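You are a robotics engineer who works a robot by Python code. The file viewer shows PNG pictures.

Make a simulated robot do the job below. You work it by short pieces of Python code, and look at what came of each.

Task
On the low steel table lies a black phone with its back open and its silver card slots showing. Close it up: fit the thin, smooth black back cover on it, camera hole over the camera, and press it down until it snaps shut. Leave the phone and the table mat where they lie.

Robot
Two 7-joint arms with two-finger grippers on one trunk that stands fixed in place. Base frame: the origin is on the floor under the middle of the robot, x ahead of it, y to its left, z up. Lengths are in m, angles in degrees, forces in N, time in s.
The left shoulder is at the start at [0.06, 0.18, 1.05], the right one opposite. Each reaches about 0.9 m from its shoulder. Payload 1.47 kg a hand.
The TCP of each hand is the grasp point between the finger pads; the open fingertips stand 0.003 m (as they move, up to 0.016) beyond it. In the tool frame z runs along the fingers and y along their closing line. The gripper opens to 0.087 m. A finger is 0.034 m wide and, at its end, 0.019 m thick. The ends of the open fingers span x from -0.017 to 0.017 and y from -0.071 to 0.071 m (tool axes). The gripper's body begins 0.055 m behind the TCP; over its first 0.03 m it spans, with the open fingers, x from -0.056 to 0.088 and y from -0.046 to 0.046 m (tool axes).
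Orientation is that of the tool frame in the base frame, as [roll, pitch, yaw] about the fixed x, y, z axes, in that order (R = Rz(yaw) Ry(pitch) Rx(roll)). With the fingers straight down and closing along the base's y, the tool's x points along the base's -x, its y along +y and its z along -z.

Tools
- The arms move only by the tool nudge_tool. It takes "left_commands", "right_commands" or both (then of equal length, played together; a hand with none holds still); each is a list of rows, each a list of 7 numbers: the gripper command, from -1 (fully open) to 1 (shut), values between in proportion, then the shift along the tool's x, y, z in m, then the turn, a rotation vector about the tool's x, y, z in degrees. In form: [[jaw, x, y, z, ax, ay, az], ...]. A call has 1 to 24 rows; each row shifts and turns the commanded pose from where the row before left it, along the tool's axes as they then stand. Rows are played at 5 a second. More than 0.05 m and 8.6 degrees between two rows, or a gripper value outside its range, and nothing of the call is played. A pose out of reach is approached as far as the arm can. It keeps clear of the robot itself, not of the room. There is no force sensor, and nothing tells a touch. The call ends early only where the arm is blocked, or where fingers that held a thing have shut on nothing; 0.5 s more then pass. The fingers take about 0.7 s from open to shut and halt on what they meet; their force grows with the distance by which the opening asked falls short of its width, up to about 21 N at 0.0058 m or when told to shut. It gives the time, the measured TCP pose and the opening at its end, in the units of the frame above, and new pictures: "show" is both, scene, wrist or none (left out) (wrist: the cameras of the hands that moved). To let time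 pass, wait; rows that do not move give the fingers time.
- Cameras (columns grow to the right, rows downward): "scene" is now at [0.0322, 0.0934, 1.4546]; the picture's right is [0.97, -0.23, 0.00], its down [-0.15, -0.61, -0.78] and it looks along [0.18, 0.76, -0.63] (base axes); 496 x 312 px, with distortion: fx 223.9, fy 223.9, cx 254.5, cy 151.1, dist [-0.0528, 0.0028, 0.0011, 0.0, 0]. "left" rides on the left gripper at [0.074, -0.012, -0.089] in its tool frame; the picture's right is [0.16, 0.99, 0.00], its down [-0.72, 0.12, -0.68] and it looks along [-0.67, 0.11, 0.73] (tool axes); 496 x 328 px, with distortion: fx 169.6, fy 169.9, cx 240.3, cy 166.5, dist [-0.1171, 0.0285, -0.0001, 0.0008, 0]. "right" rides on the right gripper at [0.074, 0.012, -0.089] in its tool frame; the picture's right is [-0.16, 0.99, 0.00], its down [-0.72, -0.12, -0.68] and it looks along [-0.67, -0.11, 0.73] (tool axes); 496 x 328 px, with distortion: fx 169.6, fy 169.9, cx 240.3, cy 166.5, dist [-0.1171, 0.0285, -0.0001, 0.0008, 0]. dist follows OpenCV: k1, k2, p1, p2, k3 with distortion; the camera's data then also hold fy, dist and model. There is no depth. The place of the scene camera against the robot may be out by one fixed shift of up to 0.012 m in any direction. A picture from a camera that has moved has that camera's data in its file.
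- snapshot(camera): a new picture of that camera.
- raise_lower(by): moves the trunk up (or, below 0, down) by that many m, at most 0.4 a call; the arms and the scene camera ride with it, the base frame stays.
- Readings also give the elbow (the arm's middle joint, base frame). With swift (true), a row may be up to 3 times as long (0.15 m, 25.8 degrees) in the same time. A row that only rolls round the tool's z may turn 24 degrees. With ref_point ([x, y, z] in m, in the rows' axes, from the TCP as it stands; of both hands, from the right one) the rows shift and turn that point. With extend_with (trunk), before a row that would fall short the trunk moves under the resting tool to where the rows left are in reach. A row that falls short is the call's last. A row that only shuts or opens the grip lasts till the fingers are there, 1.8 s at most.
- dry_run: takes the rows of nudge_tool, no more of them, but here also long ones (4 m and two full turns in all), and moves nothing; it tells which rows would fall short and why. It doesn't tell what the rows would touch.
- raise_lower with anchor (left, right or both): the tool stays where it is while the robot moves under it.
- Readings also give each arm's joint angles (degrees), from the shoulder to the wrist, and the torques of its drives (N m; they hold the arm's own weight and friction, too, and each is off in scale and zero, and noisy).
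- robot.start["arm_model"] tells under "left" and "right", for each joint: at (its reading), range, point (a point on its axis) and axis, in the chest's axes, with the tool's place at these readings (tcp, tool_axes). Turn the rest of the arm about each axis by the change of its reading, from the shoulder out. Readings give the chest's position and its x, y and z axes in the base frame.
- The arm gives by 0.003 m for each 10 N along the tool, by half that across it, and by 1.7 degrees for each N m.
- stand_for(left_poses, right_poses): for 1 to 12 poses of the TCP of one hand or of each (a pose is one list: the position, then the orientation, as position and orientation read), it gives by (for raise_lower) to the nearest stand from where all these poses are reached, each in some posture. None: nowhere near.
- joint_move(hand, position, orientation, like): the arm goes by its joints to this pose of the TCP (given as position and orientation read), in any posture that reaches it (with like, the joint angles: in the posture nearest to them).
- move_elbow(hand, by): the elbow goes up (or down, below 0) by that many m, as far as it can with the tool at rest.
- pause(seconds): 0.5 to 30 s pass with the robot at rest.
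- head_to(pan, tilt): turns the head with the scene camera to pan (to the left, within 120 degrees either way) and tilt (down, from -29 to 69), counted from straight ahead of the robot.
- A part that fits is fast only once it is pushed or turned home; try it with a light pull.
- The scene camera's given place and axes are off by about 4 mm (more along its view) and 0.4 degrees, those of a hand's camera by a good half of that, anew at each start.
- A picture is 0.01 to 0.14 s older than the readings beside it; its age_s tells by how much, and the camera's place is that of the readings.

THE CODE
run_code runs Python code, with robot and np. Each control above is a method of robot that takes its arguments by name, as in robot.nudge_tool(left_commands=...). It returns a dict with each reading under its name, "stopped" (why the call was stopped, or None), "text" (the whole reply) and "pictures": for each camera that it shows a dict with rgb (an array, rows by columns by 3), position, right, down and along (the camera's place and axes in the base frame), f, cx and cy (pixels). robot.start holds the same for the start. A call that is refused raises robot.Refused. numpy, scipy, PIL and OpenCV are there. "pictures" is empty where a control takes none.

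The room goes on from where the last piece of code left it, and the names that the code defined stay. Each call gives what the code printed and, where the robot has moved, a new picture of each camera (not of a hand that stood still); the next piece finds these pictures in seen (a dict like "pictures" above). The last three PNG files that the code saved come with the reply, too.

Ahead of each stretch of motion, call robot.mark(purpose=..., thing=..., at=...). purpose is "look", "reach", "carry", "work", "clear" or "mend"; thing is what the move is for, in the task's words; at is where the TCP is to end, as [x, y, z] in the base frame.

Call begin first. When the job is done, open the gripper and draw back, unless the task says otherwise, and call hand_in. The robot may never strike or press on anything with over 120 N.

Request:
begin()

```text
The code runs in /workdir/runs/start0.
time: 0.0
left_position: [0.068, 0.5819, 0.7573]
left_orientation: [-180.0, 0.0, 180.0]
left_width: 0.0866
left_joint angles: [92.1, 27.1, 3.8, 120.2, -9.6, 12.8, -80.0]
left_joint torques: [-0.97, -17.79, 0.54, -3.24, -0.1, 0.08, 0.14]
left_elbow: [0.0553, 0.4691, 1.2709]
right_position: [0.4568, 0.0844, 0.7263]
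right_orientation: [179.9, 0.0, 180.0]
right_width: 0.0868
right_joint angles: [-48.0, 71.1, -25.1, 103.0, 21.2, 21.8, 16.1]
right_joint torques: [-9.1, -19.35, -0.36, -3.43, 0.11, 0.0, 0.29]
right_elbow: [0.3087, 0.0308, 1.2185]
trunk travel left (down, up): [-0.05, 0.18]
chest position: [0.0319, 0.0001, 1.0512]
chest axes: [[1.0, 0.0, 0.0], [0.0, 1.0, 0.0], [0.0, 0.0, 1.0]]
head pan, tilt: [76.7, 39.0]
at 0 s; pictures: scene, right, left
```

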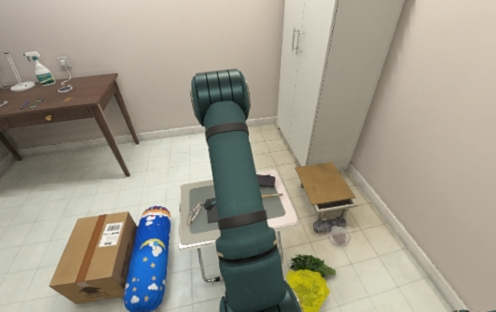

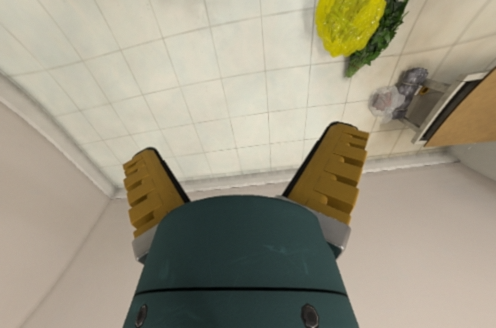

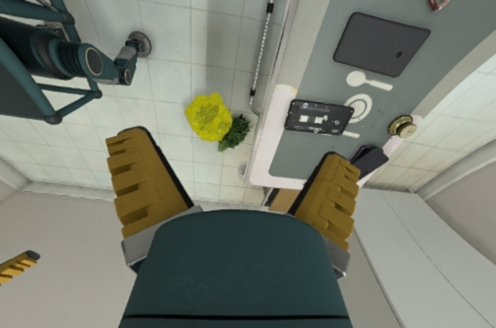

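```python
import cv2, numpy as np
from PIL import Image
s=robot.start
print(s.keys())
for k,p in s['pictures'].items():
    print(k,{a:b for a,b in p.items() if a!='rgb'})
print(s['arm_model'])
def up(p,name,box=None,k=4):
    im=p['rgb']
    if box: im=im[box[1]:box[3],box[0]:box[2]]
    Image.fromarray(cv2.resize(np.ascontiguousarray(im),None,fx=k,fy=k,interpolation=cv2.INTER_CUBIC)).save(name)
up(s['pictures']['left'],'a.png',(240,0,496,200),5)
up(s['pictures']['scene'],'b.png',(160,150,320,290),7)
```

```text
dict_keys(['stopped', 'text', 'time', 'left_position', 'left_orientation', 'left_width', 'left_joint angles', 'left_joint torques', 'left_elbow', 'right_position', 'right_orientation', 'right_width', 'right_joint angles', 'right_joint torques', 'right_elbow', 'trunk travel left (down, up)', 'chest position', 'chest axes', 'head pan, tilt', 'pictures', 'arm_model'])
scene {'position': array([0.0322, 0.0934, 1.4546]), 'right': array([ 0.973 , -0.2307,  0.    ]), 'down': array([-0.1453, -0.6129, -0.7767]), 'along': array([ 0.1792,  0.7557, -0.6299]), 'f': 223.9, 'cx': 254.5, 'cy': 151.1, 'fy': 223.9, 'dist': array([-0.0528,  0.0028,  0.0011,  0.    ,  0.    ]), 'model': 'radial', 'age_s': 0.037}
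right {'position': array([0.3827, 0.097 , 0.8153]), 'right': array([1.567e-01, 9.876e-01, 1.000e-04]), 'down': array([ 0.7233, -0.1148,  0.6809]), 'along': array([ 0.6725, -0.1067, -0.7323]), 'f': 169.6, 'cx': 240.3, 'cy': 166.5, 'fy': 169.9, 'dist': array([-1.171e-01,  2.850e-02, -1.000e-04,  8.000e-04,  0.000e+00]), 'model': 'radial', 'age_s': 0.037}
left {'position': array([-0.0036,  0.5696,  0.8473]), 'right': array([-0.1582,  0.9874, -0.001 ]), 'down': array([0.7228, 0.1165, 0.6811]), 'along': array([ 0.6727,  0.107 , -0.7321]), 'f': 169.6, 'cx': 240.3, 'cy': 166.5, 'fy': 169.9, 'dist': array([-1.171e-01,  2.850e-02, -1.000e-04,  8.000e-04,  0.000e+00]), 'model': 'radial', 'age_s': 0.054}
{'left': {'at': [92.07, 27.15, 3.84, 120.25, -9.59, 12.77, -79.97], 'range': [[-129.0, 129.0], [-84.0, 118.0], [-147.0, 147.0], [2.0, 147.0], [-164.0, 164.0], [-115.0, 115.0], [-172.0, 172.0]], 'point': [[0.03, 0.1229, -0.1556], [0.03, 0.1797, 0.0], [0.0282, 0.2598, 0.0742], [0.0253, 0.4722, 0.2199], [0.0296, 0.5322, 0.1232], [0.0384, 0.5819, -0.0996], [0.0384, 0.5819, -0.1696]], 'axis': [[0.0, 0.3429, 0.9394], [-0.9994, -0.034, 0.0124], [0.0165, -0.7335, -0.6796], [-0.9993, 0.0116, -0.0368], [-0.0385, -0.2176, 0.9753], [-0.9847, 0.1741, 0.0], [0.0, 0.0, 1.0]], 'slides': [False, False, False, False, False, False, False], 'tcp': [0.0384, 0.5819, -0.2921], 'tool_axes': [[-1.0, -0.0001, 0.0], [-0.0001, 1.0, 0.0], [0.0, 0.0, -1.0]]}, 'right': {'at': [-47.98, 71.08, -25.1, 102.97, 21.2, 21.78, 16.07], 'range': [[-129.0, 129.0], [-84.0, 118.0], [-147.0, 147.0], [2.0, 147.0], [-164.0, 164.0], [-115.0, 115.0], [-172.0, 172.0]], 'point': [[0.03, -0.1229, -0.1556], [0.03, -0.1797, 0.0], [0.0991, -0.1197, 0.0596], [0.2797, 0.0288, 0.1676], [0.3455, 0.0619, 0.0807], [0.427, 0.0854, -0.1315], [0.427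, 0.0854, -0.2015]], 'axis': [[0.0, 0.3429, -0.9394], [-0.7429, 0.6288, 0.2295], [0.6332, 0.549, 0.5456], [-0.5807, 0.803, -0.1341], [0.3566, 0.1028, -0.9286], [-0.2767, 0.961, 0.0001], [0.0, 0.0001, -1.0]], 'slides': [False, False, False, False, False, False, False], 'tcp': [0.427, 0.0854, -0.3239], 'tool_axes': [[-1.0, 0.0, 0.0], [0.0, 1.0, 0.0001], [0.0, 0.0001, -1.0]]}}
at 0 s; pictures: a.png, b.png
```

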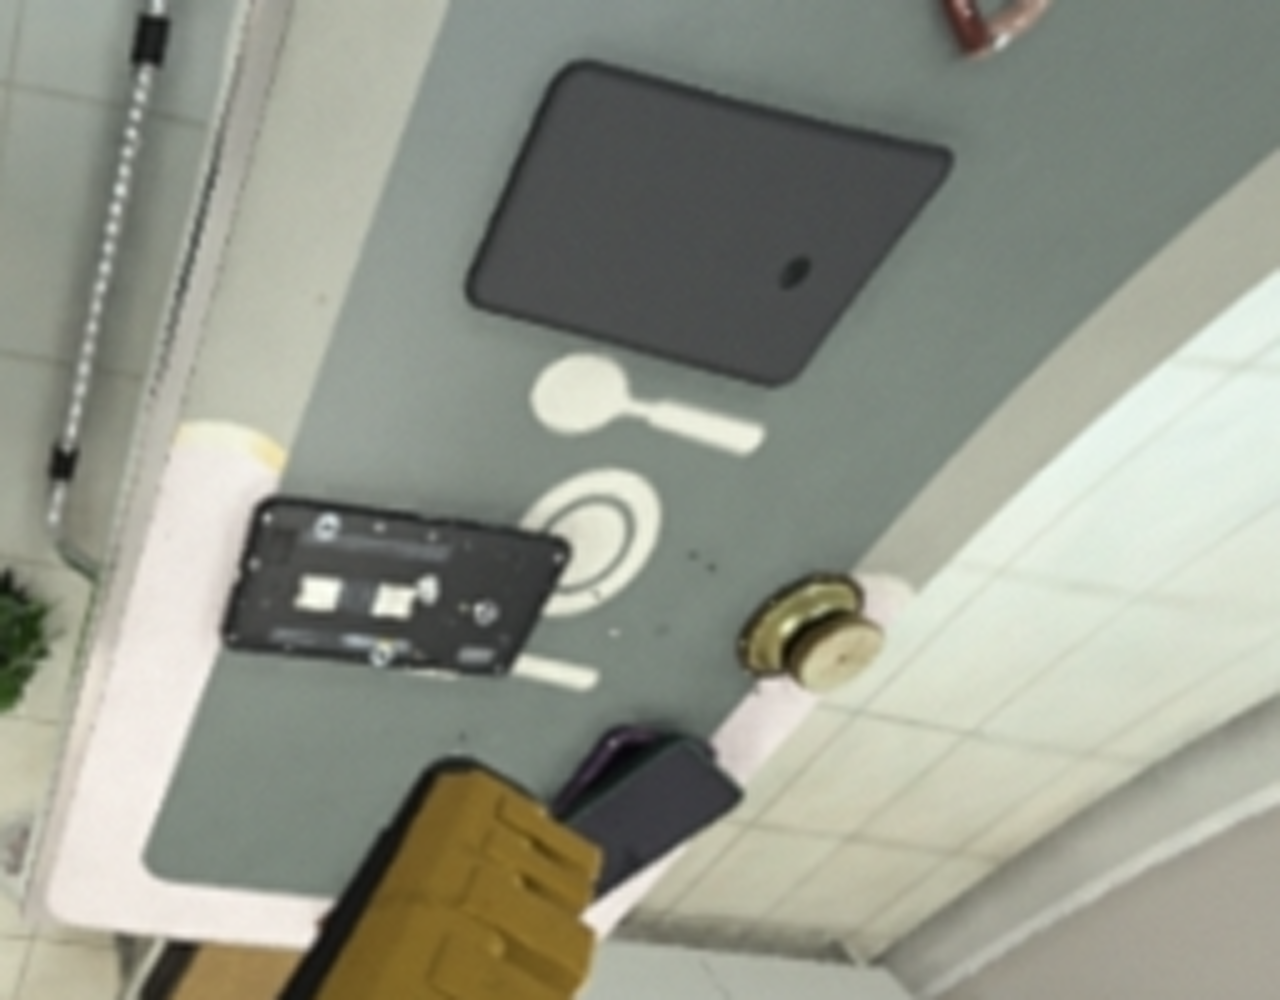

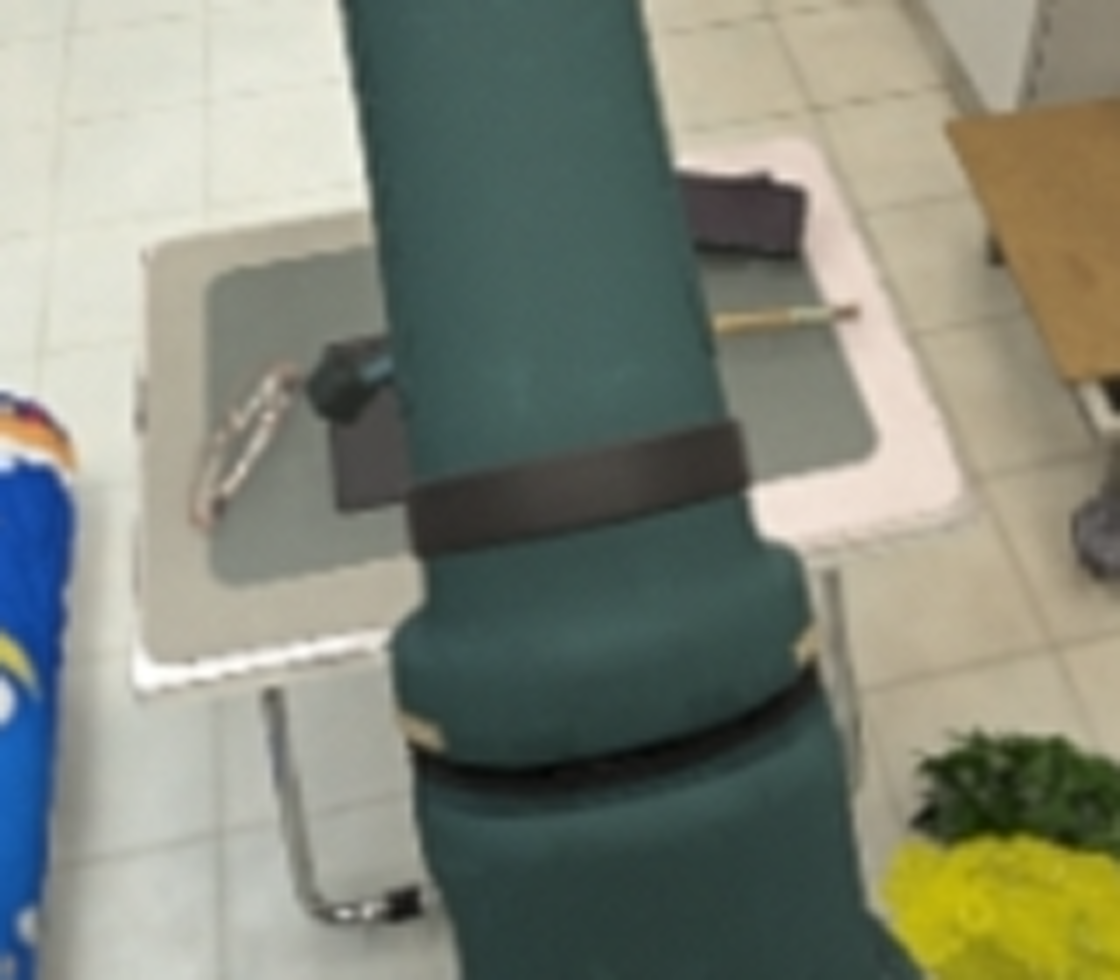

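```python
from scipy.spatial.transform import Rotation as Rot
from scipy.optimize import least_squares
np.set_printoptions(precision=4,suppress=True,linewidth=150)
def KD(p): return np.array([[p['f'],0,p['cx']],[0,p['fy'],p['cy']],[0,0,1.]]),np.array(p['dist'],float)
def Rc(p): return np.stack([p['right'],p['down'],p['along']],1)
def ray(p,uv):
    K,D=KD(p)
    n=cv2.undistortPointsIter(np.array(uv,float).reshape(-1,1,2),K,D,None,None,(3,100,1e-9)).reshape(-1,2)
    d=np.c_[n,np.ones(len(n))]@Rc(p).T
    return d/np.linalg.norm(d,axis=1,keepdims=True)
def onz(p,uv,z):
    d=ray(p,uv); o=np.array(p['position'])
    return o+d*((z-o[2])/d[:,2:3])
def proj(p,X):
    K,D=KD(p); c=(np.array(X,float).reshape(-1,3)-p['position'])@Rc(p)
    return cv2.projectPoints(c,np.zeros(3),np.zeros(3),K,D)[0].reshape(-1,2)
def tri(obs):
    A=np.zeros((3,3));b=np.zeros(3)
    for p,uv in obs:
        d=ray(p,uv)[0];M=np.eye(3)-np.outer(d,d);A+=M;b+=M@p['position']
    X=np.linalg.solve(A,b)
    return X,[ (proj(p,X)[0]-uv).round(2) for p,uv in obs]
S0=s['pictures']['scene'];L0=s['pictures']['left']
sa=lambda x,y:(160+(x+.5)/7-.5,150+(y+.5)/7-.5)
la=lambda x,y:(240+(x+.5)/5-.5,(y+.5)/5-.5)
print(tri([(S0,sa(875,455)),(L0,la(148,873))]))
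print(tri([(S0,sa(338,510)),(L0,la(570,62))]))
print(tri([(S0,sa(958,505)),(L0,la(52,915))]))
print(tri([(S0,sa(295,368)),(L0,la(985,55))]))
for z in (0.5,0.55,0.6):
    print(z)
    print(onz(L0,[la(565,55),la(962,150),la(785,392),la(460,300),la(795,272)],z))
    print(onz(L0,[la(260,495),la(577,540),la(505,678),la(217,647),la(486,611)],z))
```

```text
(array([0.3339, 0.71  , 0.4992]), [array([-0.01,  0.19]), array([0.21, 0.22])])
(array([-0.0431,  0.7261,  0.5398]), [array([-0.18, -0.02]), array([-0.54,  0.7 ])])
(array([0.3783, 0.6598, 0.4981]), [array([ 0.03, -0.24]), array([-0.28, -0.28])])
(array([-0.0702,  0.8881,  0.4912]), [array([-0.22,  0.7 ]), array([1.59, 1.65])])
0.5
[[-0.0503  0.7441  0.5   ]
 [-0.0513  0.8927  0.5   ]
 [ 0.0236  0.8942  0.5   ]
 [ 0.0224  0.7443  0.5   ]
 [-0.0131  0.8656  0.5   ]]
[[0.1083 0.6952 0.5   ]
 [0.099  0.8434 0.5   ]
 [0.1717 0.8488 0.5   ]
 [0.1812 0.7002 0.5   ]
 [0.1397 0.8196 0.5   ]]
0.55
[[-0.0436  0.719   0.55  ]
 [-0.0444  0.8462  0.55  ]
 [ 0.0197  0.8475  0.55  ]
 [ 0.0187  0.7191  0.55  ]
 [-0.0117  0.823   0.55  ]]
[[0.0922 0.6771 0.55  ]
 [0.0843 0.8039 0.55  ]
 [0.1464 0.8086 0.55  ]
 [0.1546 0.6814 0.55  ]
 [0.1191 0.7836 0.55  ]]
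0.6
[[-0.0369  0.6939  0.6   ]
 [-0.0375  0.7997  0.6   ]
 [ 0.0158  0.8007  0.6   ]
 [ 0.0149  0.694   0.6   ]
 [-0.0103  0.7804  0.6   ]]
[[0.0761 0.6591 0.6   ]
 [0.0695 0.7645 0.6   ]
 [0.1212 0.7684 0.6   ]
 [0.128  0.6626 0.6   ]
 [0.0985 0.7476 0.6   ]]
at 0 s; pictures: none, as the robot has not moved
```

```python
def ori(yaw,tilt=0):
    # tool x heading = yaw; tilt>0 leans the fingers toward -tool x (away from camera side)
    R=Rot.from_euler('xyz',[180,0,yaw],degrees=True)*Rot.from_euler('y',-tilt,degrees=True)
    return R
def eul(R): return list(R.as_euler('xyz',degrees=True))
print(ori(-90,10).as_matrix())
for y in (0.78,0.80,0.819):
  for t in (0,5,10,15):
    r=robot.stand_for(left_poses=[[-0.014,y,0.497]+eul(ori(-90,t))])
    print(y,t,r['text'].replace('\n',' | '))
for y in (0.72,0.772,0.80,0.83):
  for t in (0,10):
    r=robot.stand_for(left_poses=[[0.14,y,0.495]+eul(ori(-86,t))])
    print('ph',y,t,r['text'].replace('\n',' | '))
up(L0,'a.png',(325,0,440,85),10)
up(L0,'b.png',(275,90,365,145),13)
```

```text
[[ 0.     -1.     -0.    ]
 [-0.9848 -0.      0.1736]
 [-0.1736  0.     -0.9848]]
0.78 0 by: None
0.78 5 by: None
0.78 10 by: None
0.78 15 by: 0.0
0.8 0 by: None
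0.8 5 by: None
0.8 10 by: None
0.8 15 by: None
0.819 0 by: None
0.819 5 by: None
0.819 10 by: None
0.819 15 by: None
ph 0.72 0 by: 0.0
ph 0.72 10 by: 0.0
ph 0.772 0 by: None
ph 0.772 10 by: None
ph 0.8 0 by: None
ph 0.8 10 by: None
ph 0.83 0 by: None
ph 0.83 10 by: None
at 0 s; pictures: scene, a.png, b.png
```

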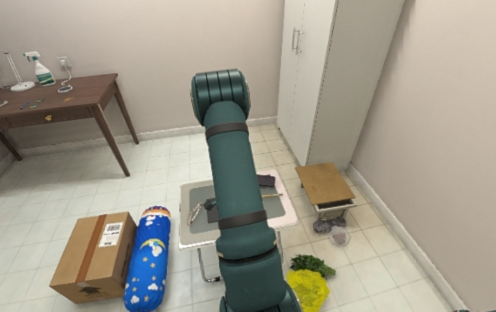

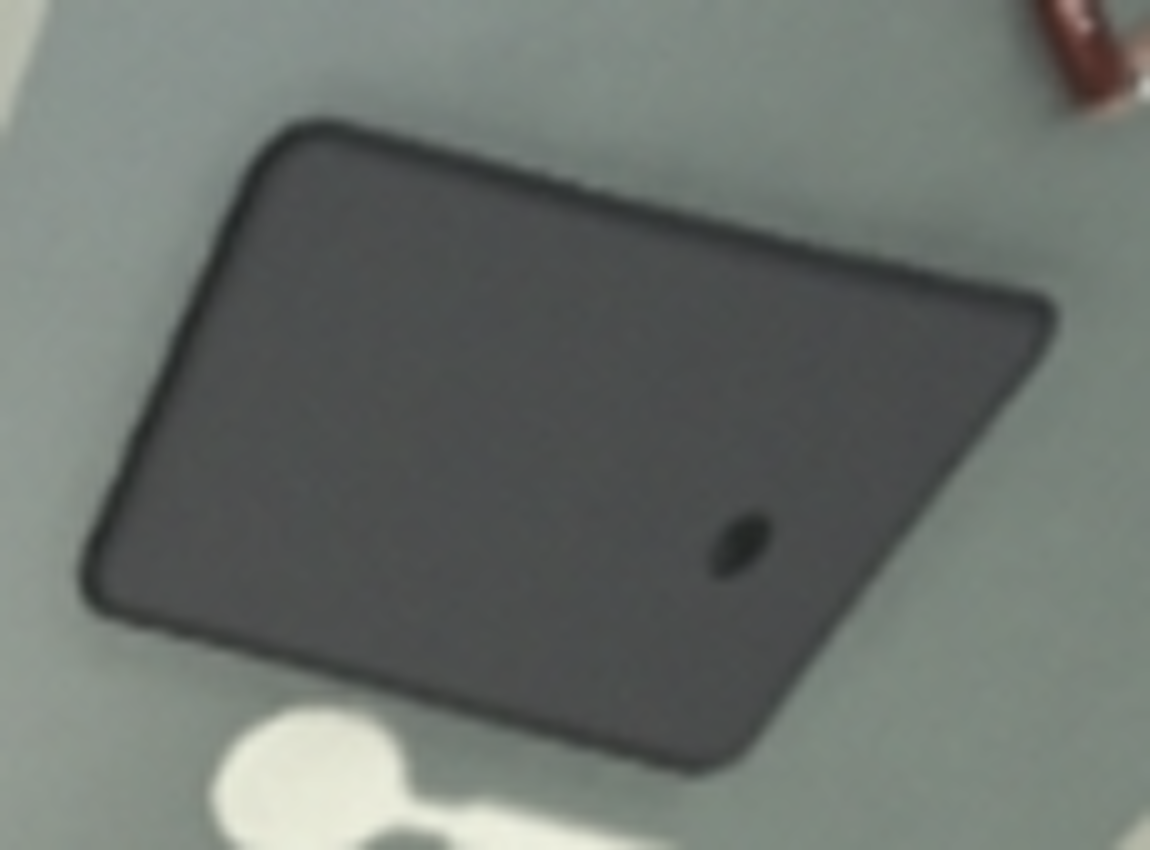

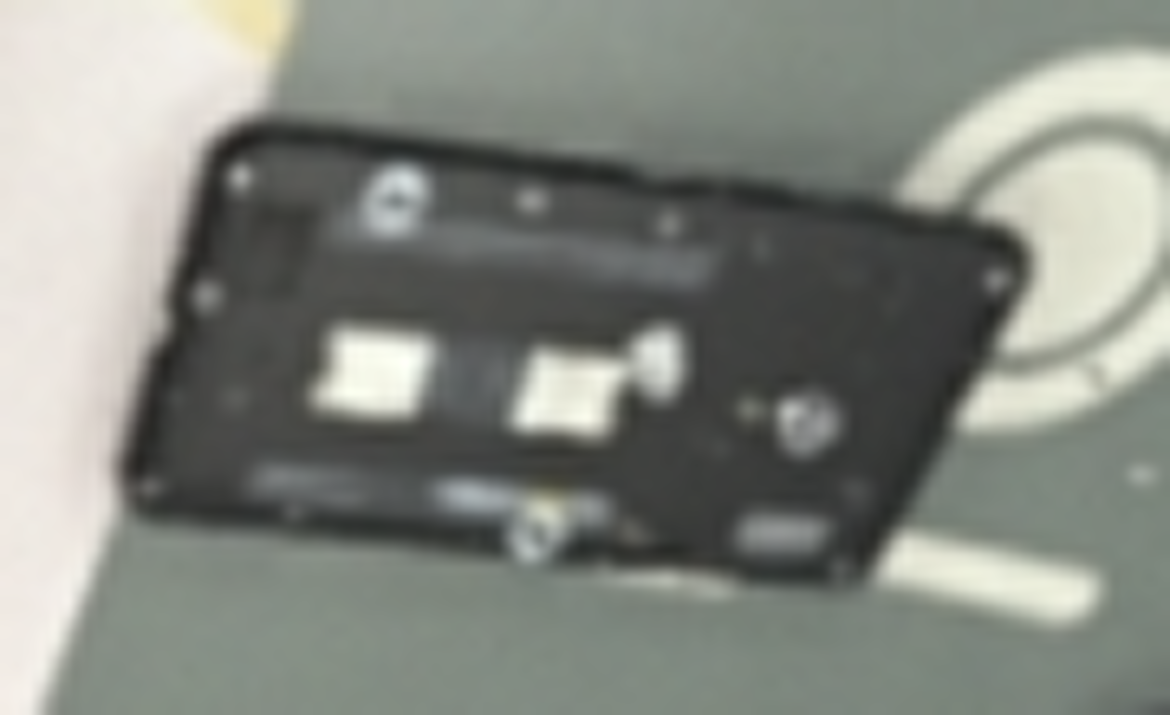

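```python
AM=s['arm_model']['left']
def fk(q,chest=np.array([0.0319,0.0001,1.0512])):
    R=np.eye(3);t=np.zeros(3)
    for i in range(7):
        Ri=Rot.from_rotvec(np.array(AM['axis'][i])/np.linalg.norm(AM['axis'][i])*np.radians(q[i]-AM['at'][i])).as_matrix()
        p=np.array(AM['point'][i])
        t=t+R@(p-Ri@p);R=R@Ri
    return chest+R@np.array(AM['tcp'])+t,R@np.array(AM['tool_axes']).T
rng=np.array(AM['range'])
def ik(P,R,dz=0,q0=None):
    q0=np.array([92,60,0,40,0,20,10.]) if q0 is None else np.array(q0,float)
    def f(q):
        p,r=fk(q);return np.r_[(p+[0,0,dz]-P)*1000,np.degrees(Rot.from_matrix(r@R.as_matrix().T).as_rotvec())*5,(q-q0)*0.003]
    r=least_squares(f,q0,bounds=(rng[:,0],rng[:,1]))
    return r.x.round(1),np.linalg.norm(r.fun[:6]).round(1)
for z in (0.497,0.52):
 for y in (0.78,0.80,0.819):
  for t in (0,10,15,20,25,30,40):
    r=robot.stand_for(left_poses=[[-0.014,y,z]+eul(ori(-90,t))])
    print(z,y,t,r['text'],ik([-0.014,y,z],ori(-90,t),-0.05),ik([-0.014,y,z],ori(-90,t),0))
```

```text
0.497 0.78 0 by: None (array([97.8, 77.3,  3.9, 41.9, -1.9, 40.9, -6.4]), np.float64(0.0)) (array([96.4, 95.1,  1.4, 12.3,  1.2, 52.7, -7.4]), np.float64(0.7))
0.497 0.78 10 by: None (array([99.8, 72.1,  6.7, 56.3, -4.4, 22. , -5.8]), np.float64(0.0)) (array([98.9, 81.9,  6.3, 43.4, -3.3, 25. , -7. ]), np.float64(0.0))
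0.497 0.78 15 by: 0.0 (array([100.9,  70.8,   8. ,  61.4,  -6.6,  13.4,  -4.7]), np.float64(0.0)) (array([100.1,  80. ,   8. ,  49.8,  -5.6,  15.8,  -6.2]), np.float64(0.0))
0.497 0.78 20 by: 0.0 (array([101.8,  70. ,   8.9,  65.6,  -9.3,   5.2,  -2.8]), np.float64(0.0)) (array([101.1,  78.9,   9.3,  54.7,  -8.7,   7.2,  -4.3]), np.float64(0.0))
0.497 0.78 25 by: 0.0 (array([102. ,  69.6,   8.6,  69.1, -12. ,  -2.8,  -0.1]), np.float64(0.0)) (array([101.6,  78.3,   9.5,  58.6, -12.1,  -1. ,  -1.3]), np.float64(0.0))
0.497 0.78 30 by: 0.0 (array([101.4,  69.5,   7. ,  71.8, -13.8, -10.8,   2.8]), np.float64(0.0)) (array([101.2,  78.2,   8. ,  61.5, -14.6,  -9. ,   2.3]), np.float64(0.0))
0.497 0.78 40 by: 0.0 (array([ 99.3,  70.6,   2.7,  75.4, -13.6, -26.1,   5.8]), np.float64(0.0)) (array([ 98.9,  79.2,   2.8,  64.9, -14.4, -24.3,   6.5]), np.float64(0.0))
0.497 0.8 0 by: None (array([97. , 83.7,  3. , 26.9, -0.7, 49.5, -6.8]), np.float64(0.0)) (array([96.1, 94.5, -0. , 12.3,  2.6, 51.8, -7.3]), np.float64(15.5))
0.497 0.8 10 by: None (array([99. , 75.2,  6.1, 48. , -3.1, 27.1, -6.6]), np.float64(0.0)) (array([97.7, 87.1,  5.2, 30.6, -1.4, 32.5, -7.9]), np.float64(0.0))
0.497 0.8 15 by: None (array([100.1,  73.3,   7.7,  54.2,  -5.1,  18.1,  -5.9]), np.float64(0.0)) (array([99. , 83.6,  7.3, 40.2, -3.5, 21.6, -7.6]), np.float64(0.0))
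0.497 0.8 20 by: None (array([101.2,  72.2,   9.1,  59. ,  -7.7,   9.5,  -4.4]), np.float64(0.0)) (array([100.3,  81.7,   9.4,  46.6,  -6.5,  12.3,  -6.4]), np.float64(0.0))
0.497 0.8 25 by: 0.0 (array([101.9,  71.6,   9.6,  63. , -10.8,   1.4,  -1.8]), np.float64(0.0)) (array([101.4,  80.8,  10.6,  51.3, -10.3,   3.8,  -3.9]), np.float64(0.0))
0.497 0.8 30 by: 0.0 (array([101.7,  71.3,   8.6,  66.1, -13.5,  -6.6,   1.4]), np.float64(0.0)) (array([101.6,  80.4,  10.1,  54.8, -14.1,  -4.3,   0.1]), np.float64(0.0))
0.497 0.8 40 by: 0.0 (array([ 99.6,  72. ,   3.9,  70.2, -14.4, -22.2,   5.9]), np.float64(0.0)) (array([ 99.3,  80.9,   4.4,  59. , -15.7, -20. ,   6.7]), np.float64(0.0))
0.497 0.819 0 by: None (array([96.1, 90.1, -0.5, 12.3,  3.1, 56.7, -7.2]), np.float64(9.6)) (array([96. , 93.9, -0. , 12.3,  2.6, 51. , -7.1]), np.float64(29.7))
0.497 0.819 10 by: None (array([98.1, 79.3,  5.3, 37.7, -1.8, 33.2, -7.2]), np.float64(0.0)) (array([96.4, 95.1,  1.3, 12.3,  3.2, 42.2, -8.6]), np.float64(6.3))
0.497 0.819 15 by: None (array([99.2, 76.5,  7.1, 45.8, -3.5, 23.2, -6.9]), np.float64(0.0)) (array([97.6, 89.5,  5.8, 25.8, -0.9, 29.9, -8.8]), np.float64(0.0))
0.497 0.819 20 by: None (array([100.5,  74.8,   8.9,  51.8,  -6. ,  14.1,  -5.9]), np.float64(0.0)) (array([99.2, 85.6,  8.6, 36.5, -3.8, 18.4, -8.5]), np.float64(0.0))
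0.497 0.819 25 by: None (array([101.5,  73.8,  10.2,  56.4,  -9.2,   5.7,  -3.8]), np.float64(0.0)) (array([100.6,  83.9,  11.1,  42.9,  -7.7,   9.1,  -6.8]), np.float64(0.0))
0.497 0.819 30 by: None (array([101.9,  73.4,  10.1,  60. , -12.6,  -2.5,  -0.5]), np.float64(0.0)) (array([101.6,  83.2,  12.1,  47.3, -12.4,   0.7,  -3.2]), np.float64(0.0))
0.497 0.819 40 by: 0.0 (array([100. ,  73.6,   5.4,  64.8, -15.2, -18.2,   5.7]), np.float64(0.0)) (array([ 99.9,  83.1,   6.7,  52.6, -17.3, -15.4,   6.3]), np.float64(0.0))
0.52 0.78 0 by: None (array([98.2, 72.7,  4.2, 47.9, -2.2, 39.6, -6.2]), np.float64(0.0)) (array([97.3, 83.9,  3.5, 32.3, -1.3, 44. , -6.8]), np.float64(0.0))
0.52 0.78 10 by: 0.0 (array([100.2,  68.2,   6.8,  60.8,  -4.6,  21.5,  -5.5]), np.float64(0.0)) (array([99.4, 77.1,  6.5, 50.1, -4. , 23.2, -6.3]), np.float64(0.0))
0.52 0.78 15 by: 0.0 (array([101.3,  67. ,   8.1,  65.6,  -6.7,  13.1,  -4.4]), np.float64(0.0)) (array([100.5,  75.5,   8. ,  55.7,  -6.2,  14.4,  -5.4]), np.float64(0.0))
0.52 0.78 20 by: 0.0 (array([102.1,  66.2,   8.8,  69.7,  -9.3,   4.9,  -2.4]), np.float64(0.0)) (array([101.4,  74.6,   9. ,  60.2,  -9.1,   6. ,  -3.4]), np.float64(0.0))
0.52 0.78 25 by: 0.0 (array([102.3,  65.9,   8.5,  73. , -11.9,  -3.1,   0.2]), np.float64(0.0)) (array([101.8,  74.2,   8.9,  63.8, -12.1,  -2.1,  -0.5]), np.float64(0.0))
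0.52 0.78 30 by: 0.0 (array([101.7,  65.8,   7. ,  75.7, -13.6, -11. ,   2.8]), np.float64(0.0)) (array([101.3,  74.1,   7.4,  66.6, -14.2, -10. ,   2.6]), np.float64(0.0))
0.52 0.78 40 by: 0.0 (array([ 99.5,  66.9,   2.8,  79.4, -13.4, -26.5,   5.6]), np.float64(0.0)) (array([ 99. ,  75.2,   2.7,  70.1, -13.9, -25.4,   6.1]), np.float64(0.0))
0.52 0.8 0 by: None (array([97.4, 77.4,  3.5, 36.5, -1.3, 46.2, -6.5]), np.float64(0.0)) (array([96.2, 92.7,  0.1, 12.3,  2.5, 54.5, -7.3]), np.float64(5.8))
0.52 0.8 10 by: None (array([99.4, 71. ,  6.3, 53.2, -3.5, 26.2, -6.2]), np.float64(0.0)) (array([98.4, 80.9,  5.8, 40.2, -2.5, 29.2, -7.2]), np.float64(0.0))
0.52 0.8 15 by: None (array([100.5,  69.3,   7.8,  58.8,  -5.3,  17.4,  -5.4]), np.float64(0.0)) (array([99.6, 78.5,  7.6, 47.5, -4.5, 19.5, -6.7]), np.float64(0.0))
0.52 0.8 20 by: 0.0 (array([101.6,  68.3,   9.1,  63.5,  -7.8,   9. ,  -3.9]), np.float64(0.0)) (array([100.8,  77.1,   9.2,  53. ,  -7.3,  10.7,  -5.3]), np.float64(0.0))
0.52 0.8 25 by: 0.0 (array([102.2,  67.7,   9.4,  67.2, -10.8,   0.9,  -1.4]), np.float64(0.0)) (array([101.6,  76.4,  10. ,  57.2, -10.7,   2.4,  -2.7]), np.float64(0.0))
0.52 0.8 30 by: 0.0 (array([101.9,  67.5,   8.4,  70.3, -13.2,  -7.1,   1.6]), np.float64(0.0)) (array([101.6,  76.1,   9.2,  60.5, -13.8,  -5.7,   0.9]), np.float64(0.0))
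0.52 0.8 40 by: 0.0 (array([ 99.8,  68.2,   3.9,  74.5, -14.1, -22.7,   5.7]), np.float64(0.0)) (array([ 99.4,  76.7,   4. ,  64.6, -14.9, -21.3,   6.3]), np.float64(0.0))
0.52 0.819 0 by: None (array([96.2, 88.4,  0.4, 12.3,  2.1, 59.3, -7. ]), np.float64(1.2)) (array([96. , 92.2, -0.1, 12.3,  2.7, 53.6, -7.1]), np.float64(20.1))
0.52 0.819 10 by: None (array([98.5, 74.4,  5.6, 44.4, -2.3, 31.5, -6.8]), np.float64(0.0)) (array([97.3, 87.3,  4.4, 25.1, -0.5, 37.8, -7.9]), np.float64(0.0))
0.52 0.819 15 by: None (array([99.7, 72.1,  7.3, 51.3, -4. , 22. , -6.4]), np.float64(0.0)) (array([98.5, 82.5,  6.7, 37.3, -2.5, 25.6, -7.8]), np.float64(0.0))
0.52 0.819 20 by: None (array([100.9,  70.6,   9. ,  56.8,  -6.3,  13.3,  -5.3]), np.float64(0.0)) (array([99.9, 80.1,  8.9, 44.6, -5.1, 15.9, -7.1]), np.float64(0.0))
0.52 0.819 25 by: 0.0 (array([101.8,  69.8,  10. ,  61.1,  -9.4,   5. ,  -3.2]), np.float64(0.0)) (array([101.1,  78.9,  10.6,  49.9,  -8.7,   7.1,  -5.1]), np.float64(0.0))
0.52 0.819 30 by: 0.0 (array([102.1,  69.4,   9.7,  64.6, -12.5,  -3.1,  -0.1]), np.float64(0.0)) (array([101.7,  78.4,  11. ,  53.8, -12.7,  -1.1,  -1.6]), np.float64(0.0))
0.52 0.819 40 by: 0.0 (array([100.2,  69.7,   5.3,  69.3, -14.8, -18.9,   5.5]), np.float64(0.0)) (array([ 99.9,  78.5,   5.9,  58.7, -16.1, -17. ,   6. ]), np.float64(0.0))
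at 0 s; pictures: scene
```

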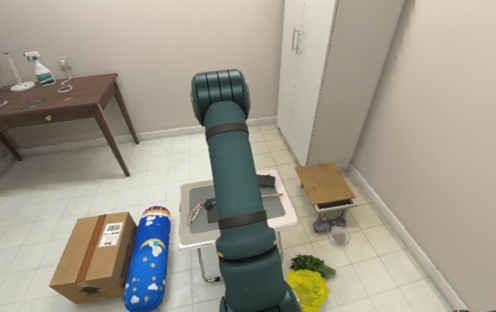

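```python
def pose(r): return np.array(r['left_position']),Rot.from_euler('xyz',r['left_orientation'],degrees=True)
def rows_from(P0,R0,poses,jaws):
    rows=[]
    for (P,R),j in zip(poses,jaws):
        rows.append([float(j)]+list(map(float,R0.inv().apply(P-P0)))+list(map(float,(R0.inv()*R).as_rotvec(degrees=True))))
        P0,R0=P,R
    return rows
P0,R0=pose(s)
for y,t in ((0.78,0),(0.80,0),(0.819,0),(0.80,10),(0.819,15)):
    rows=rows_from(P0,R0,[(np.array([0.0,0.74,0.6]),ori(-90,t)),(np.array([-0.014,y,0.497]),ori(-90,t))],[-1,-1])
    print(y,t,robot.dry_run(left_commands=rows)['text'])
```

```text
0.78 0 every row is in reach
0.8 0 left hand would fall short: row 2 (row 2: the arm is stretched; short by 0.016 m and 0.0 degrees; no clear posture reaches the last pose from here; with extend_with the robot looks for a place from which the rows are in reach)
0.819 0 left hand would fall short: row 2 (row 2: the arm is stretched; short by 0.033 m and 0.0 degrees; no clear posture reaches the last pose from here; with extend_with the robot looks for a place from which the rows are in reach)
0.8 10 every row is in reach
0.819 15 every row is in reach
at 0 s; pictures: scene
```

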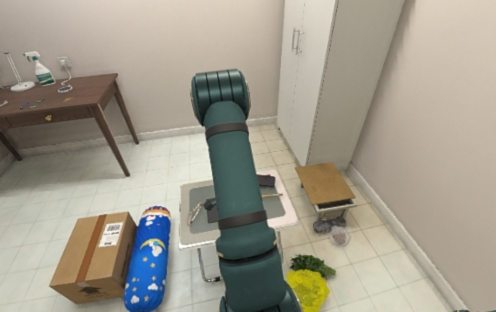

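```python
robot.mark(purpose="reach",thing="back cover",at=[-0.014,0.80,0.50])
r=robot.raise_lower(by=-0.05); print(r['text'])
L1=robot.snapshot(camera='left')['pictures']['left']
cur=r
views=[(L0,s),(L1,r)]
def interp(P0,R0,P1,R1,step=0.04,ang=8.0,n=None):
    rv=(R0.inv()*R1).as_rotvec()
    n=n or int(max(1,np.ceil(np.linalg.norm(P1-P0)/step),np.ceil(np.degrees(np.linalg.norm(rv))/ang)))
    return [(P0+(P1-P0)*k/n,R0*Rot.from_rotvec(rv*k/n)) for k in range(1,n+1)]
CMD=list(pose(r))
def go(wps,jaw,show='wrist'):
    """wps: list of (P,R,step)"""
    global cur,CMD
    P,R=CMD;ps=[]
    for P1,R1,st in wps:
        P1=np.array(P1,float);ps+=interp(P,R,P1,R1,st);P,R=P1,R1
    jaws=[jaw]*len(ps) if np.isscalar(jaw) else jaw(len(ps))
    rows=rows_from(CMD[0],CMD[1],ps,jaws)
    r=robot.nudge_tool(left_commands=rows,show=show)
    CMD=[P,R];cur=r
    print(len(rows),'rows',r['stopped'],r['time'],r['left_position'],r['left_orientation'],r['left_width'],r['left_joint angles'],r['left_joint torques'],r['chest position'])
    if 'left' in r['pictures']: views.append((r['pictures']['left'],r))
    return r
r=go([([0.02,0.745,0.615],ori(-90),0.04)],-1,'both')
up(r['pictures']['left'],'a.png',None,3)
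up(r['pictures']['scene'],'b.png',(160,140,320,280),7)
S2=r['pictures']['scene']
```

```text
time: 1.2
left_position: [0.0678, 0.5831, 0.7085]
left_orientation: [-180.0, 0.0, 180.0]
left_width: 0.0866
left_joint angles: [92.2, 27.2, 3.9, 120.2, -9.7, 12.7, -79.9]
left_joint torques: [-1.63, -17.51, 0.52, -3.31, -0.16, 0.03, 0.14]
left_elbow: [0.0561, 0.4699, 1.2201]
right_position: [0.4571, 0.0857, 0.6779]
right_orientation: [179.9, 0.0, 180.0]
right_width: 0.0868
right_joint angles: [-48.0, 71.1, -25.1, 103.0, 21.2, 21.8, 16.1]
right_joint torques: [-8.53, -19.69, -0.81, -4.16, 0.04, -0.07, 0.23]
right_elbow: [0.3084, 0.0294, 1.1701]
trunk travel left (down, up): [0.0, 0.23]
chest position: [0.0301, 0.0002, 1.0026]
chest axes: [[1.0, 0.0, 0.0], [0.0, 1.0, 0.0], [0.0, 0.0, 1.0]]
head pan, tilt: [76.7, 39.0]
12 rows None 4.1 [0.0201, 0.7441, 0.6148] [-179.7, -0.2, -89.8] 0.0866 [85.5, 53.4, -14.2, 76.0, 22.7, 33.3, -19.0] [-0.27, -24.08, -1.32, -5.23, -0.11, 0.09, 0.11] [0.03, 0.0001, 1.0025]
at 4 s; pictures: scene, right, left, a.png, b.png
```

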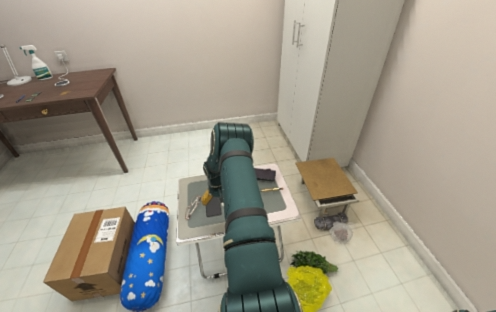

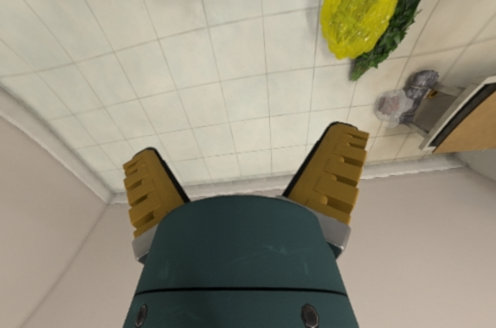

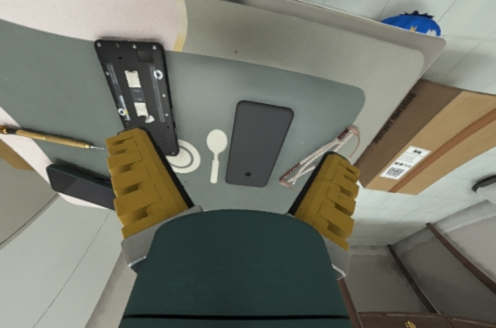

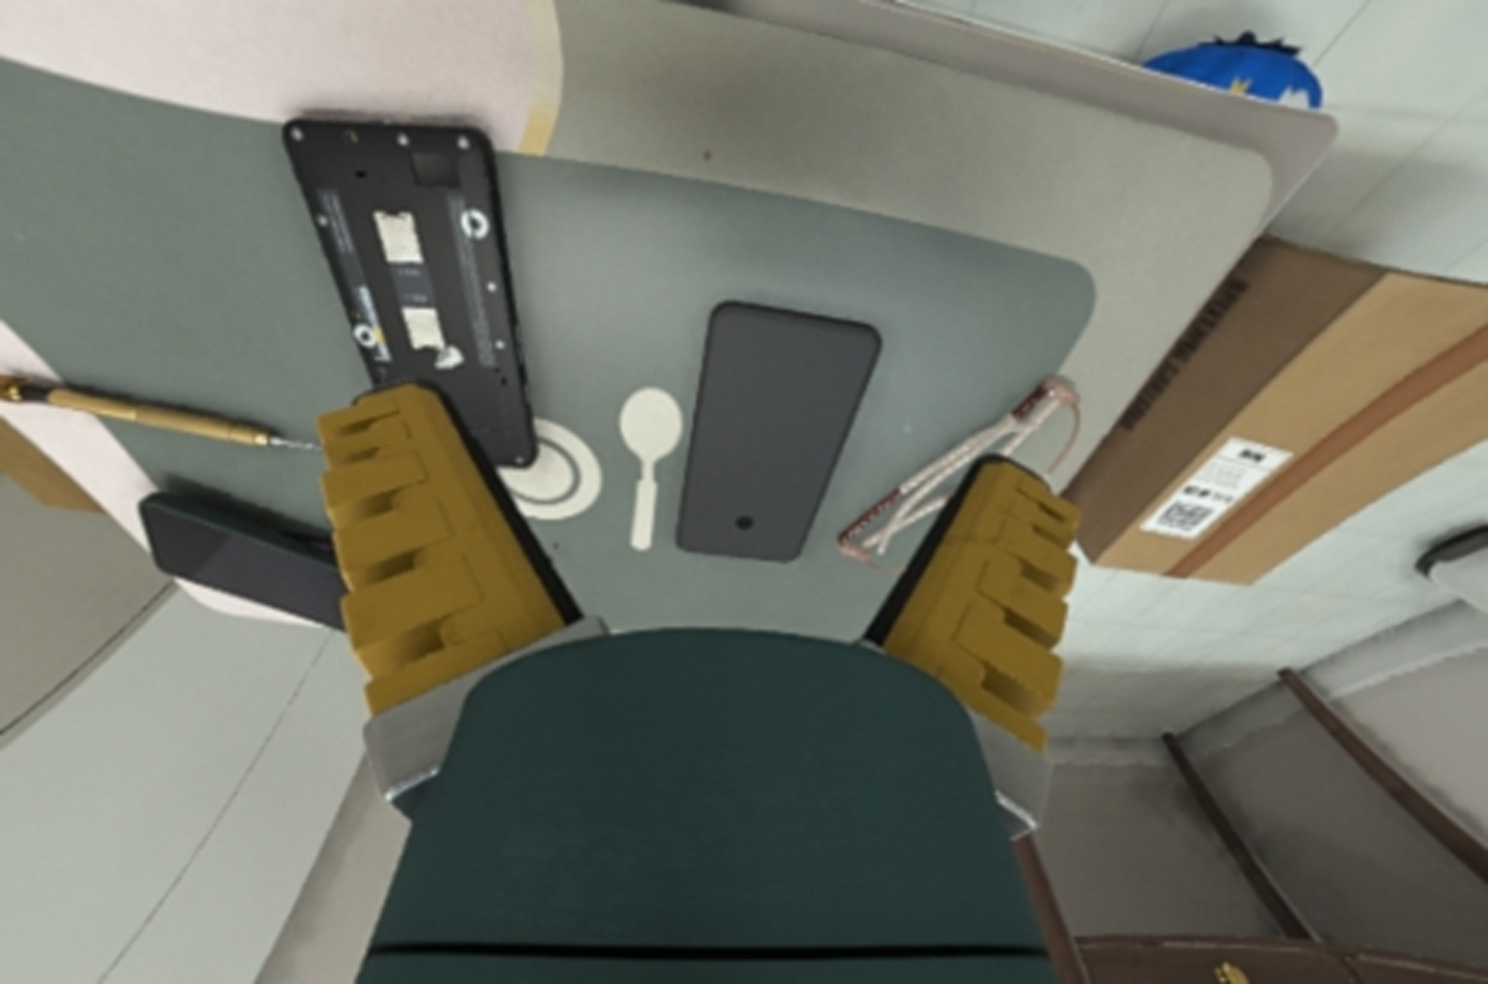

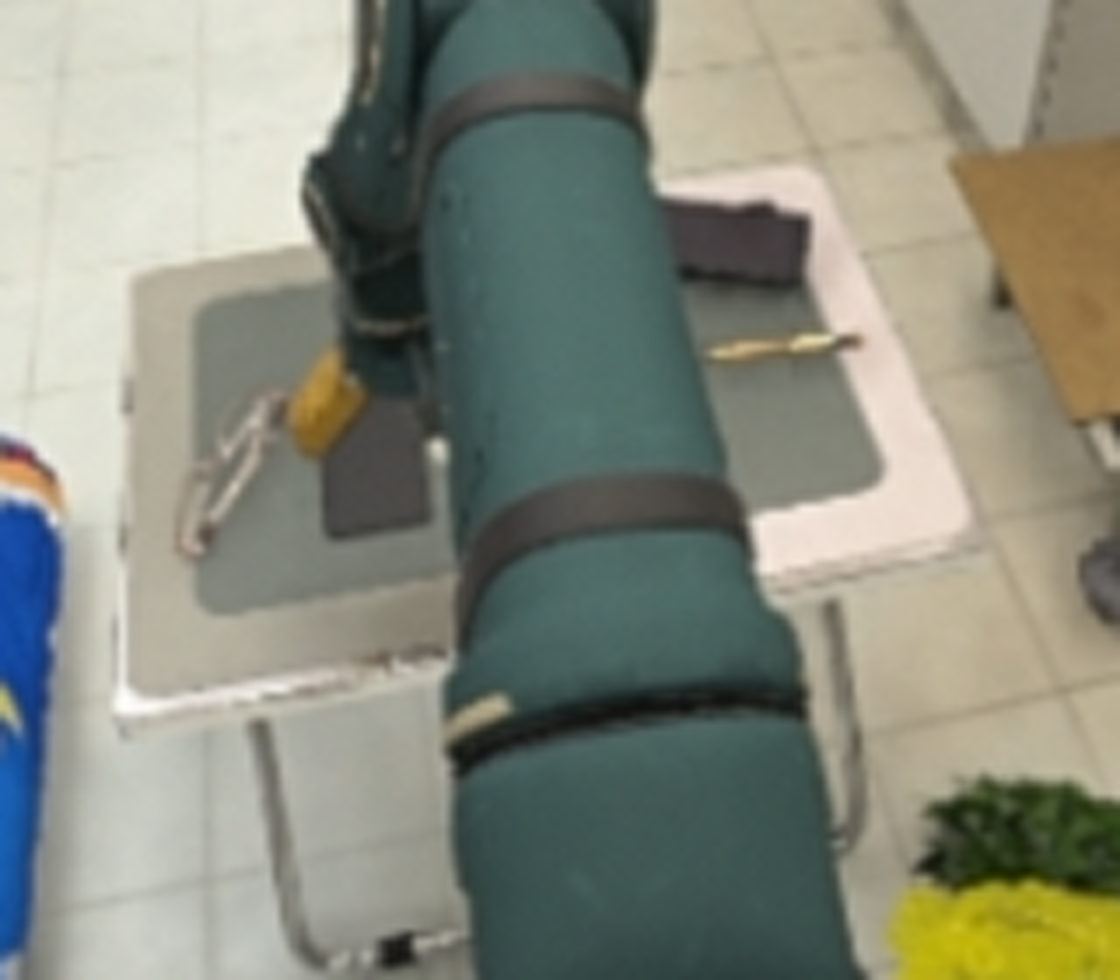

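```python
def avgshot(n=6):
    ps=[robot.snapshot(camera='left')['pictures']['left'] for _ in range(n)]
    p=dict(ps[-1]);p['rgb']=np.mean([q['rgb'].astype(float) for q in ps],0).round().astype(np.uint8)
    return p
L2=avgshot()
print(L2['position'],views[2][0]['position'],L2['along'],views[2][0]['along'])
views[2]=(L2,views[2][1])
u3=lambda x,y:((x+.5)/3-.5,(y+.5)/3-.5)
lb=lambda x,y:(275+(x+.5)/13-.5,90+(y+.5)/13-.5)
lc=lambda x,y:(325+(x+.5)/10-.5,(y+.5)/10-.5)
for n,a,b in [('hole',lc(741,546),u3(744,522)),('spoon',la(580,394),u3(651,423)),('spoonend',la(760,440),u3(641,549)),('scr1',lb(238,177),u3(464,143)),('scr2',lb(995,278),u3(519,460)),('scr3',lb(150,487),u3(297,133)),('ring',lb(396,200),u3(474,223)),('dot',la(322,297),u3(707,155))]:
    print(n,tri([(L0,a),(L2,b)]))
def ortho(p,z,box,res=0.0003):
    xs=np.arange(box[0],box[1],res);ys=np.arange(box[3],box[2],-res)
    X,Y=np.meshgrid(xs,ys)
    uv=fproj(p,np.c_[X.ravel(),Y.ravel(),np.full(X.size,z)]).astype(np.float32).reshape(*X.shape,2)
    return cv2.remap(p['rgb'],uv[...,0],uv[...,1],cv2.INTER_CUBIC)
def fproj(p,X):
    c=(np.array(X,float).reshape(-1,3)-p['position'])@Rc(p)
    x=c[:,0]/c[:,2];y=c[:,1]/c[:,2];r2=x*x+y*y;k1,k2,p1,p2,k3=p['dist']
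    g=1+k1*r2+k2*r2*r2
    return np.c_[p['f']*(x*g+2*p1*x*y+p2*(r2+2*x*x))+p['cx'],p['fy']*(y*g+p1*(r2+2*y*y)+2*p2*x*y)+p['cy']]
box=(-0.12,0.22,0.66,0.93)
for i,(p,_) in enumerate(views): Image.fromarray(ortho(p,0.495,box)).save(f'o{i}.png')
```

```text
[0.0321 0.6711 0.7041] [0.0321 0.6711 0.7041] [-0.1075  0.6675 -0.7368] [-0.1075  0.6675 -0.7368]
hole (array([-0.0121,  0.8636,  0.5048]), [array([0.56, 0.64]), array([ 0.51, -0.78])])
spoon (array([0.0447, 0.819 , 0.4874]), [array([0.57, 0.21]), array([ 0.1 , -0.77])])
spoonend (array([0.0417, 0.8852, 0.5144]), [array([-0.01,  0.79]), array([ 0.82, -0.4 ])])
scr1 (array([0.1211, 0.7048, 0.4916]), [array([0.03, 0.45]), array([ 0.83, -0.25])])
scr2 (array([0.0879, 0.7925, 0.5607]), [array([ 0.56, -0.25]), array([-0.68, -0.66])])
scr3 (array([0.1746, 0.7056, 0.5033]), [array([0.31, 0.62]), array([ 1.14, -1.02])])
ring (array([0.1188, 0.7315, 0.4951]), [array([0.09, 0.57]), array([ 0.95, -0.43])])
dot (array([0.0338, 0.6986, 0.484 ]), [array([ 0.03, -0.03]), array([-0.07, -0.05])])
at 4 s; pictures: o0.png, o1.png, o2.png
```

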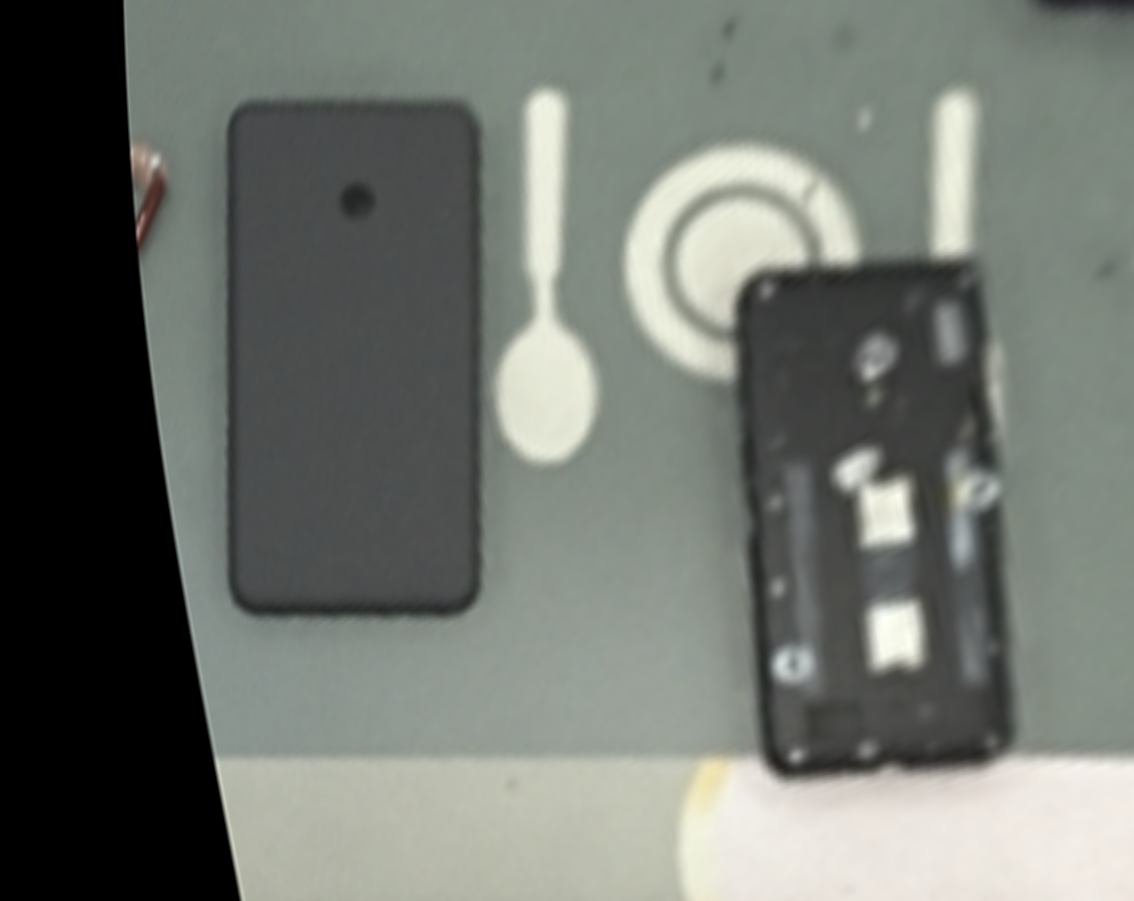

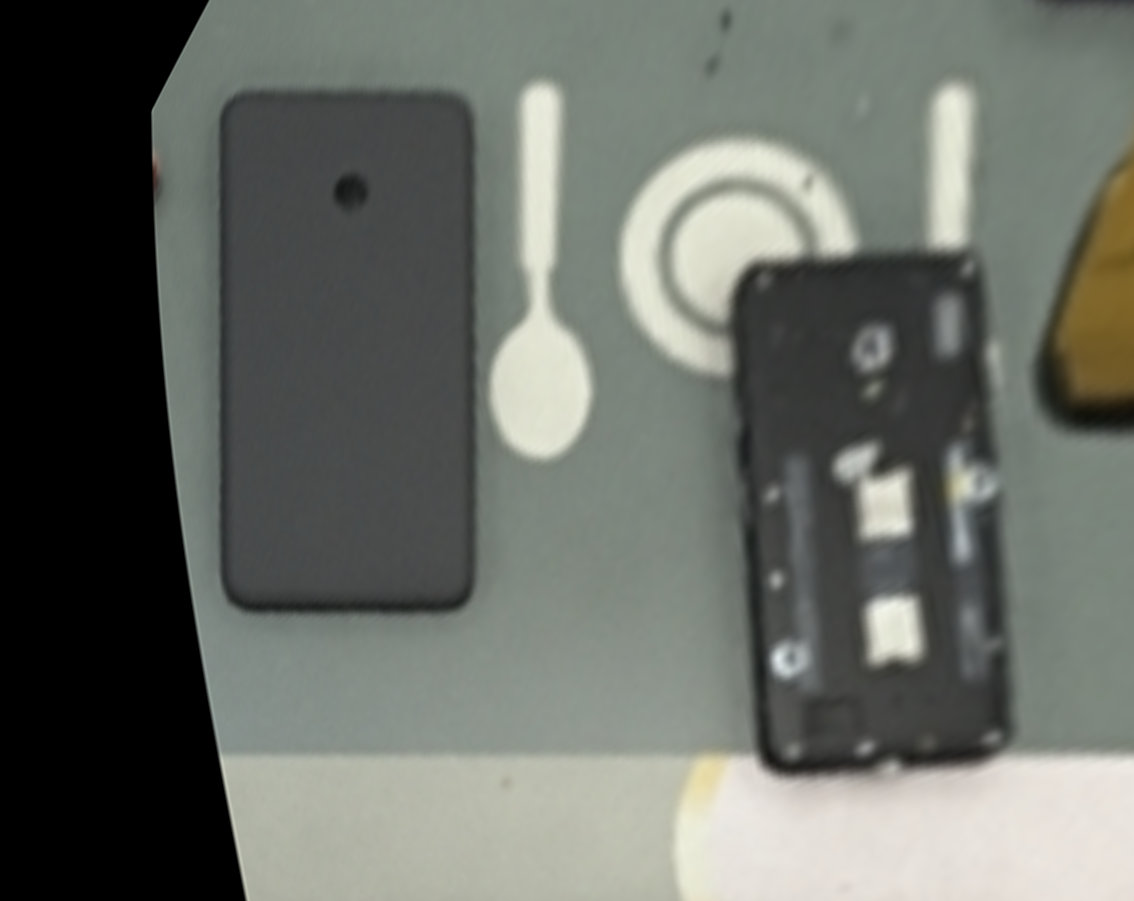

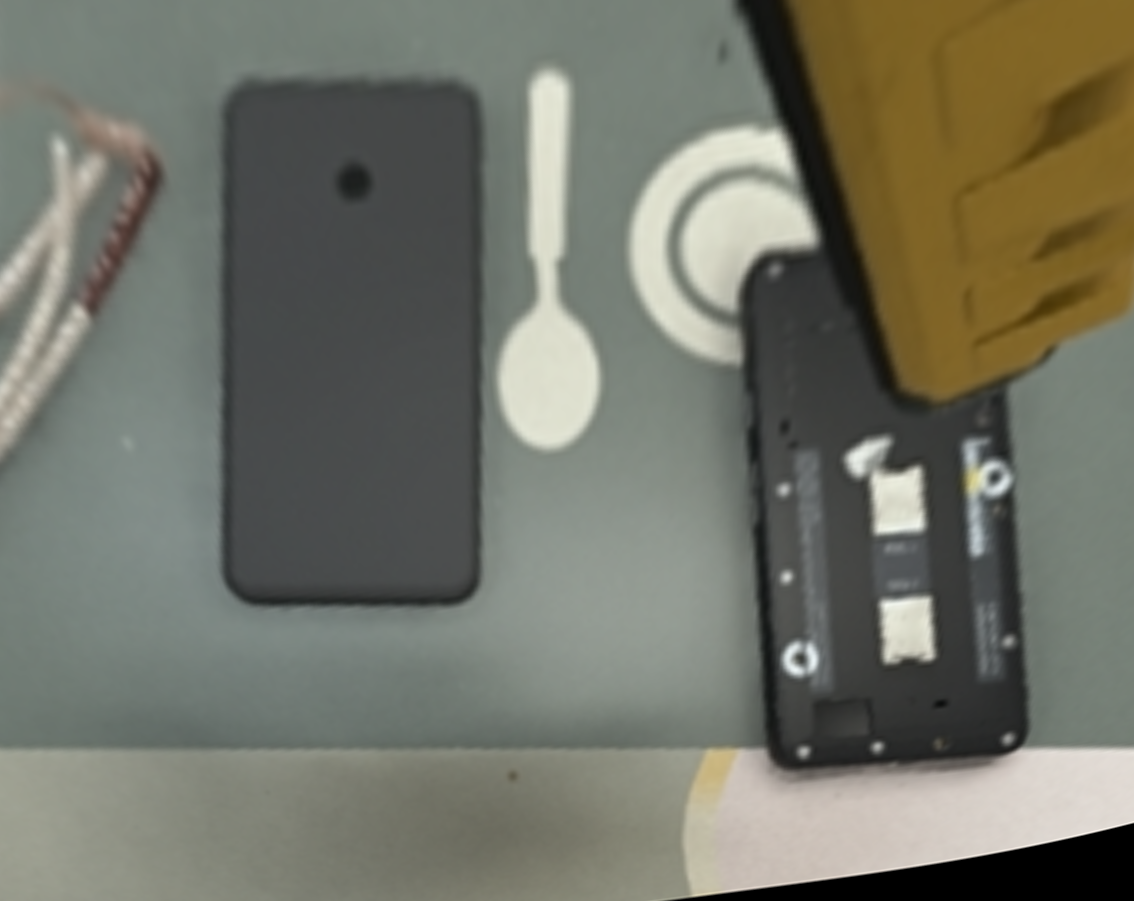

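```python
r=go([([-0.013,0.795,0.552],ori(-90),0.025)],-1)
L3=avgshot();views[-1]=(L3,r)
up(L3,'a.png',None,3)
Image.fromarray(ortho(L2,0.503,box)).save('o2.png')
Image.fromarray(ortho(L3,0.503,box)).save('o3.png')
```

```text
4 rows None 5.3 [-0.0123, 0.7929, 0.5497] [-179.9, -0.3, -90.0] 0.0866 [90.5, 70.6, -14.9, 47.7, 22.1, 44.1, -16.6] [-0.59, -25.22, -1.08, -6.0, -0.03, 0.08, 0.1] [0.0302, 0.0001, 1.0025]
at 5 s; pictures: scene, left, a.png, o2.png, o3.png
```

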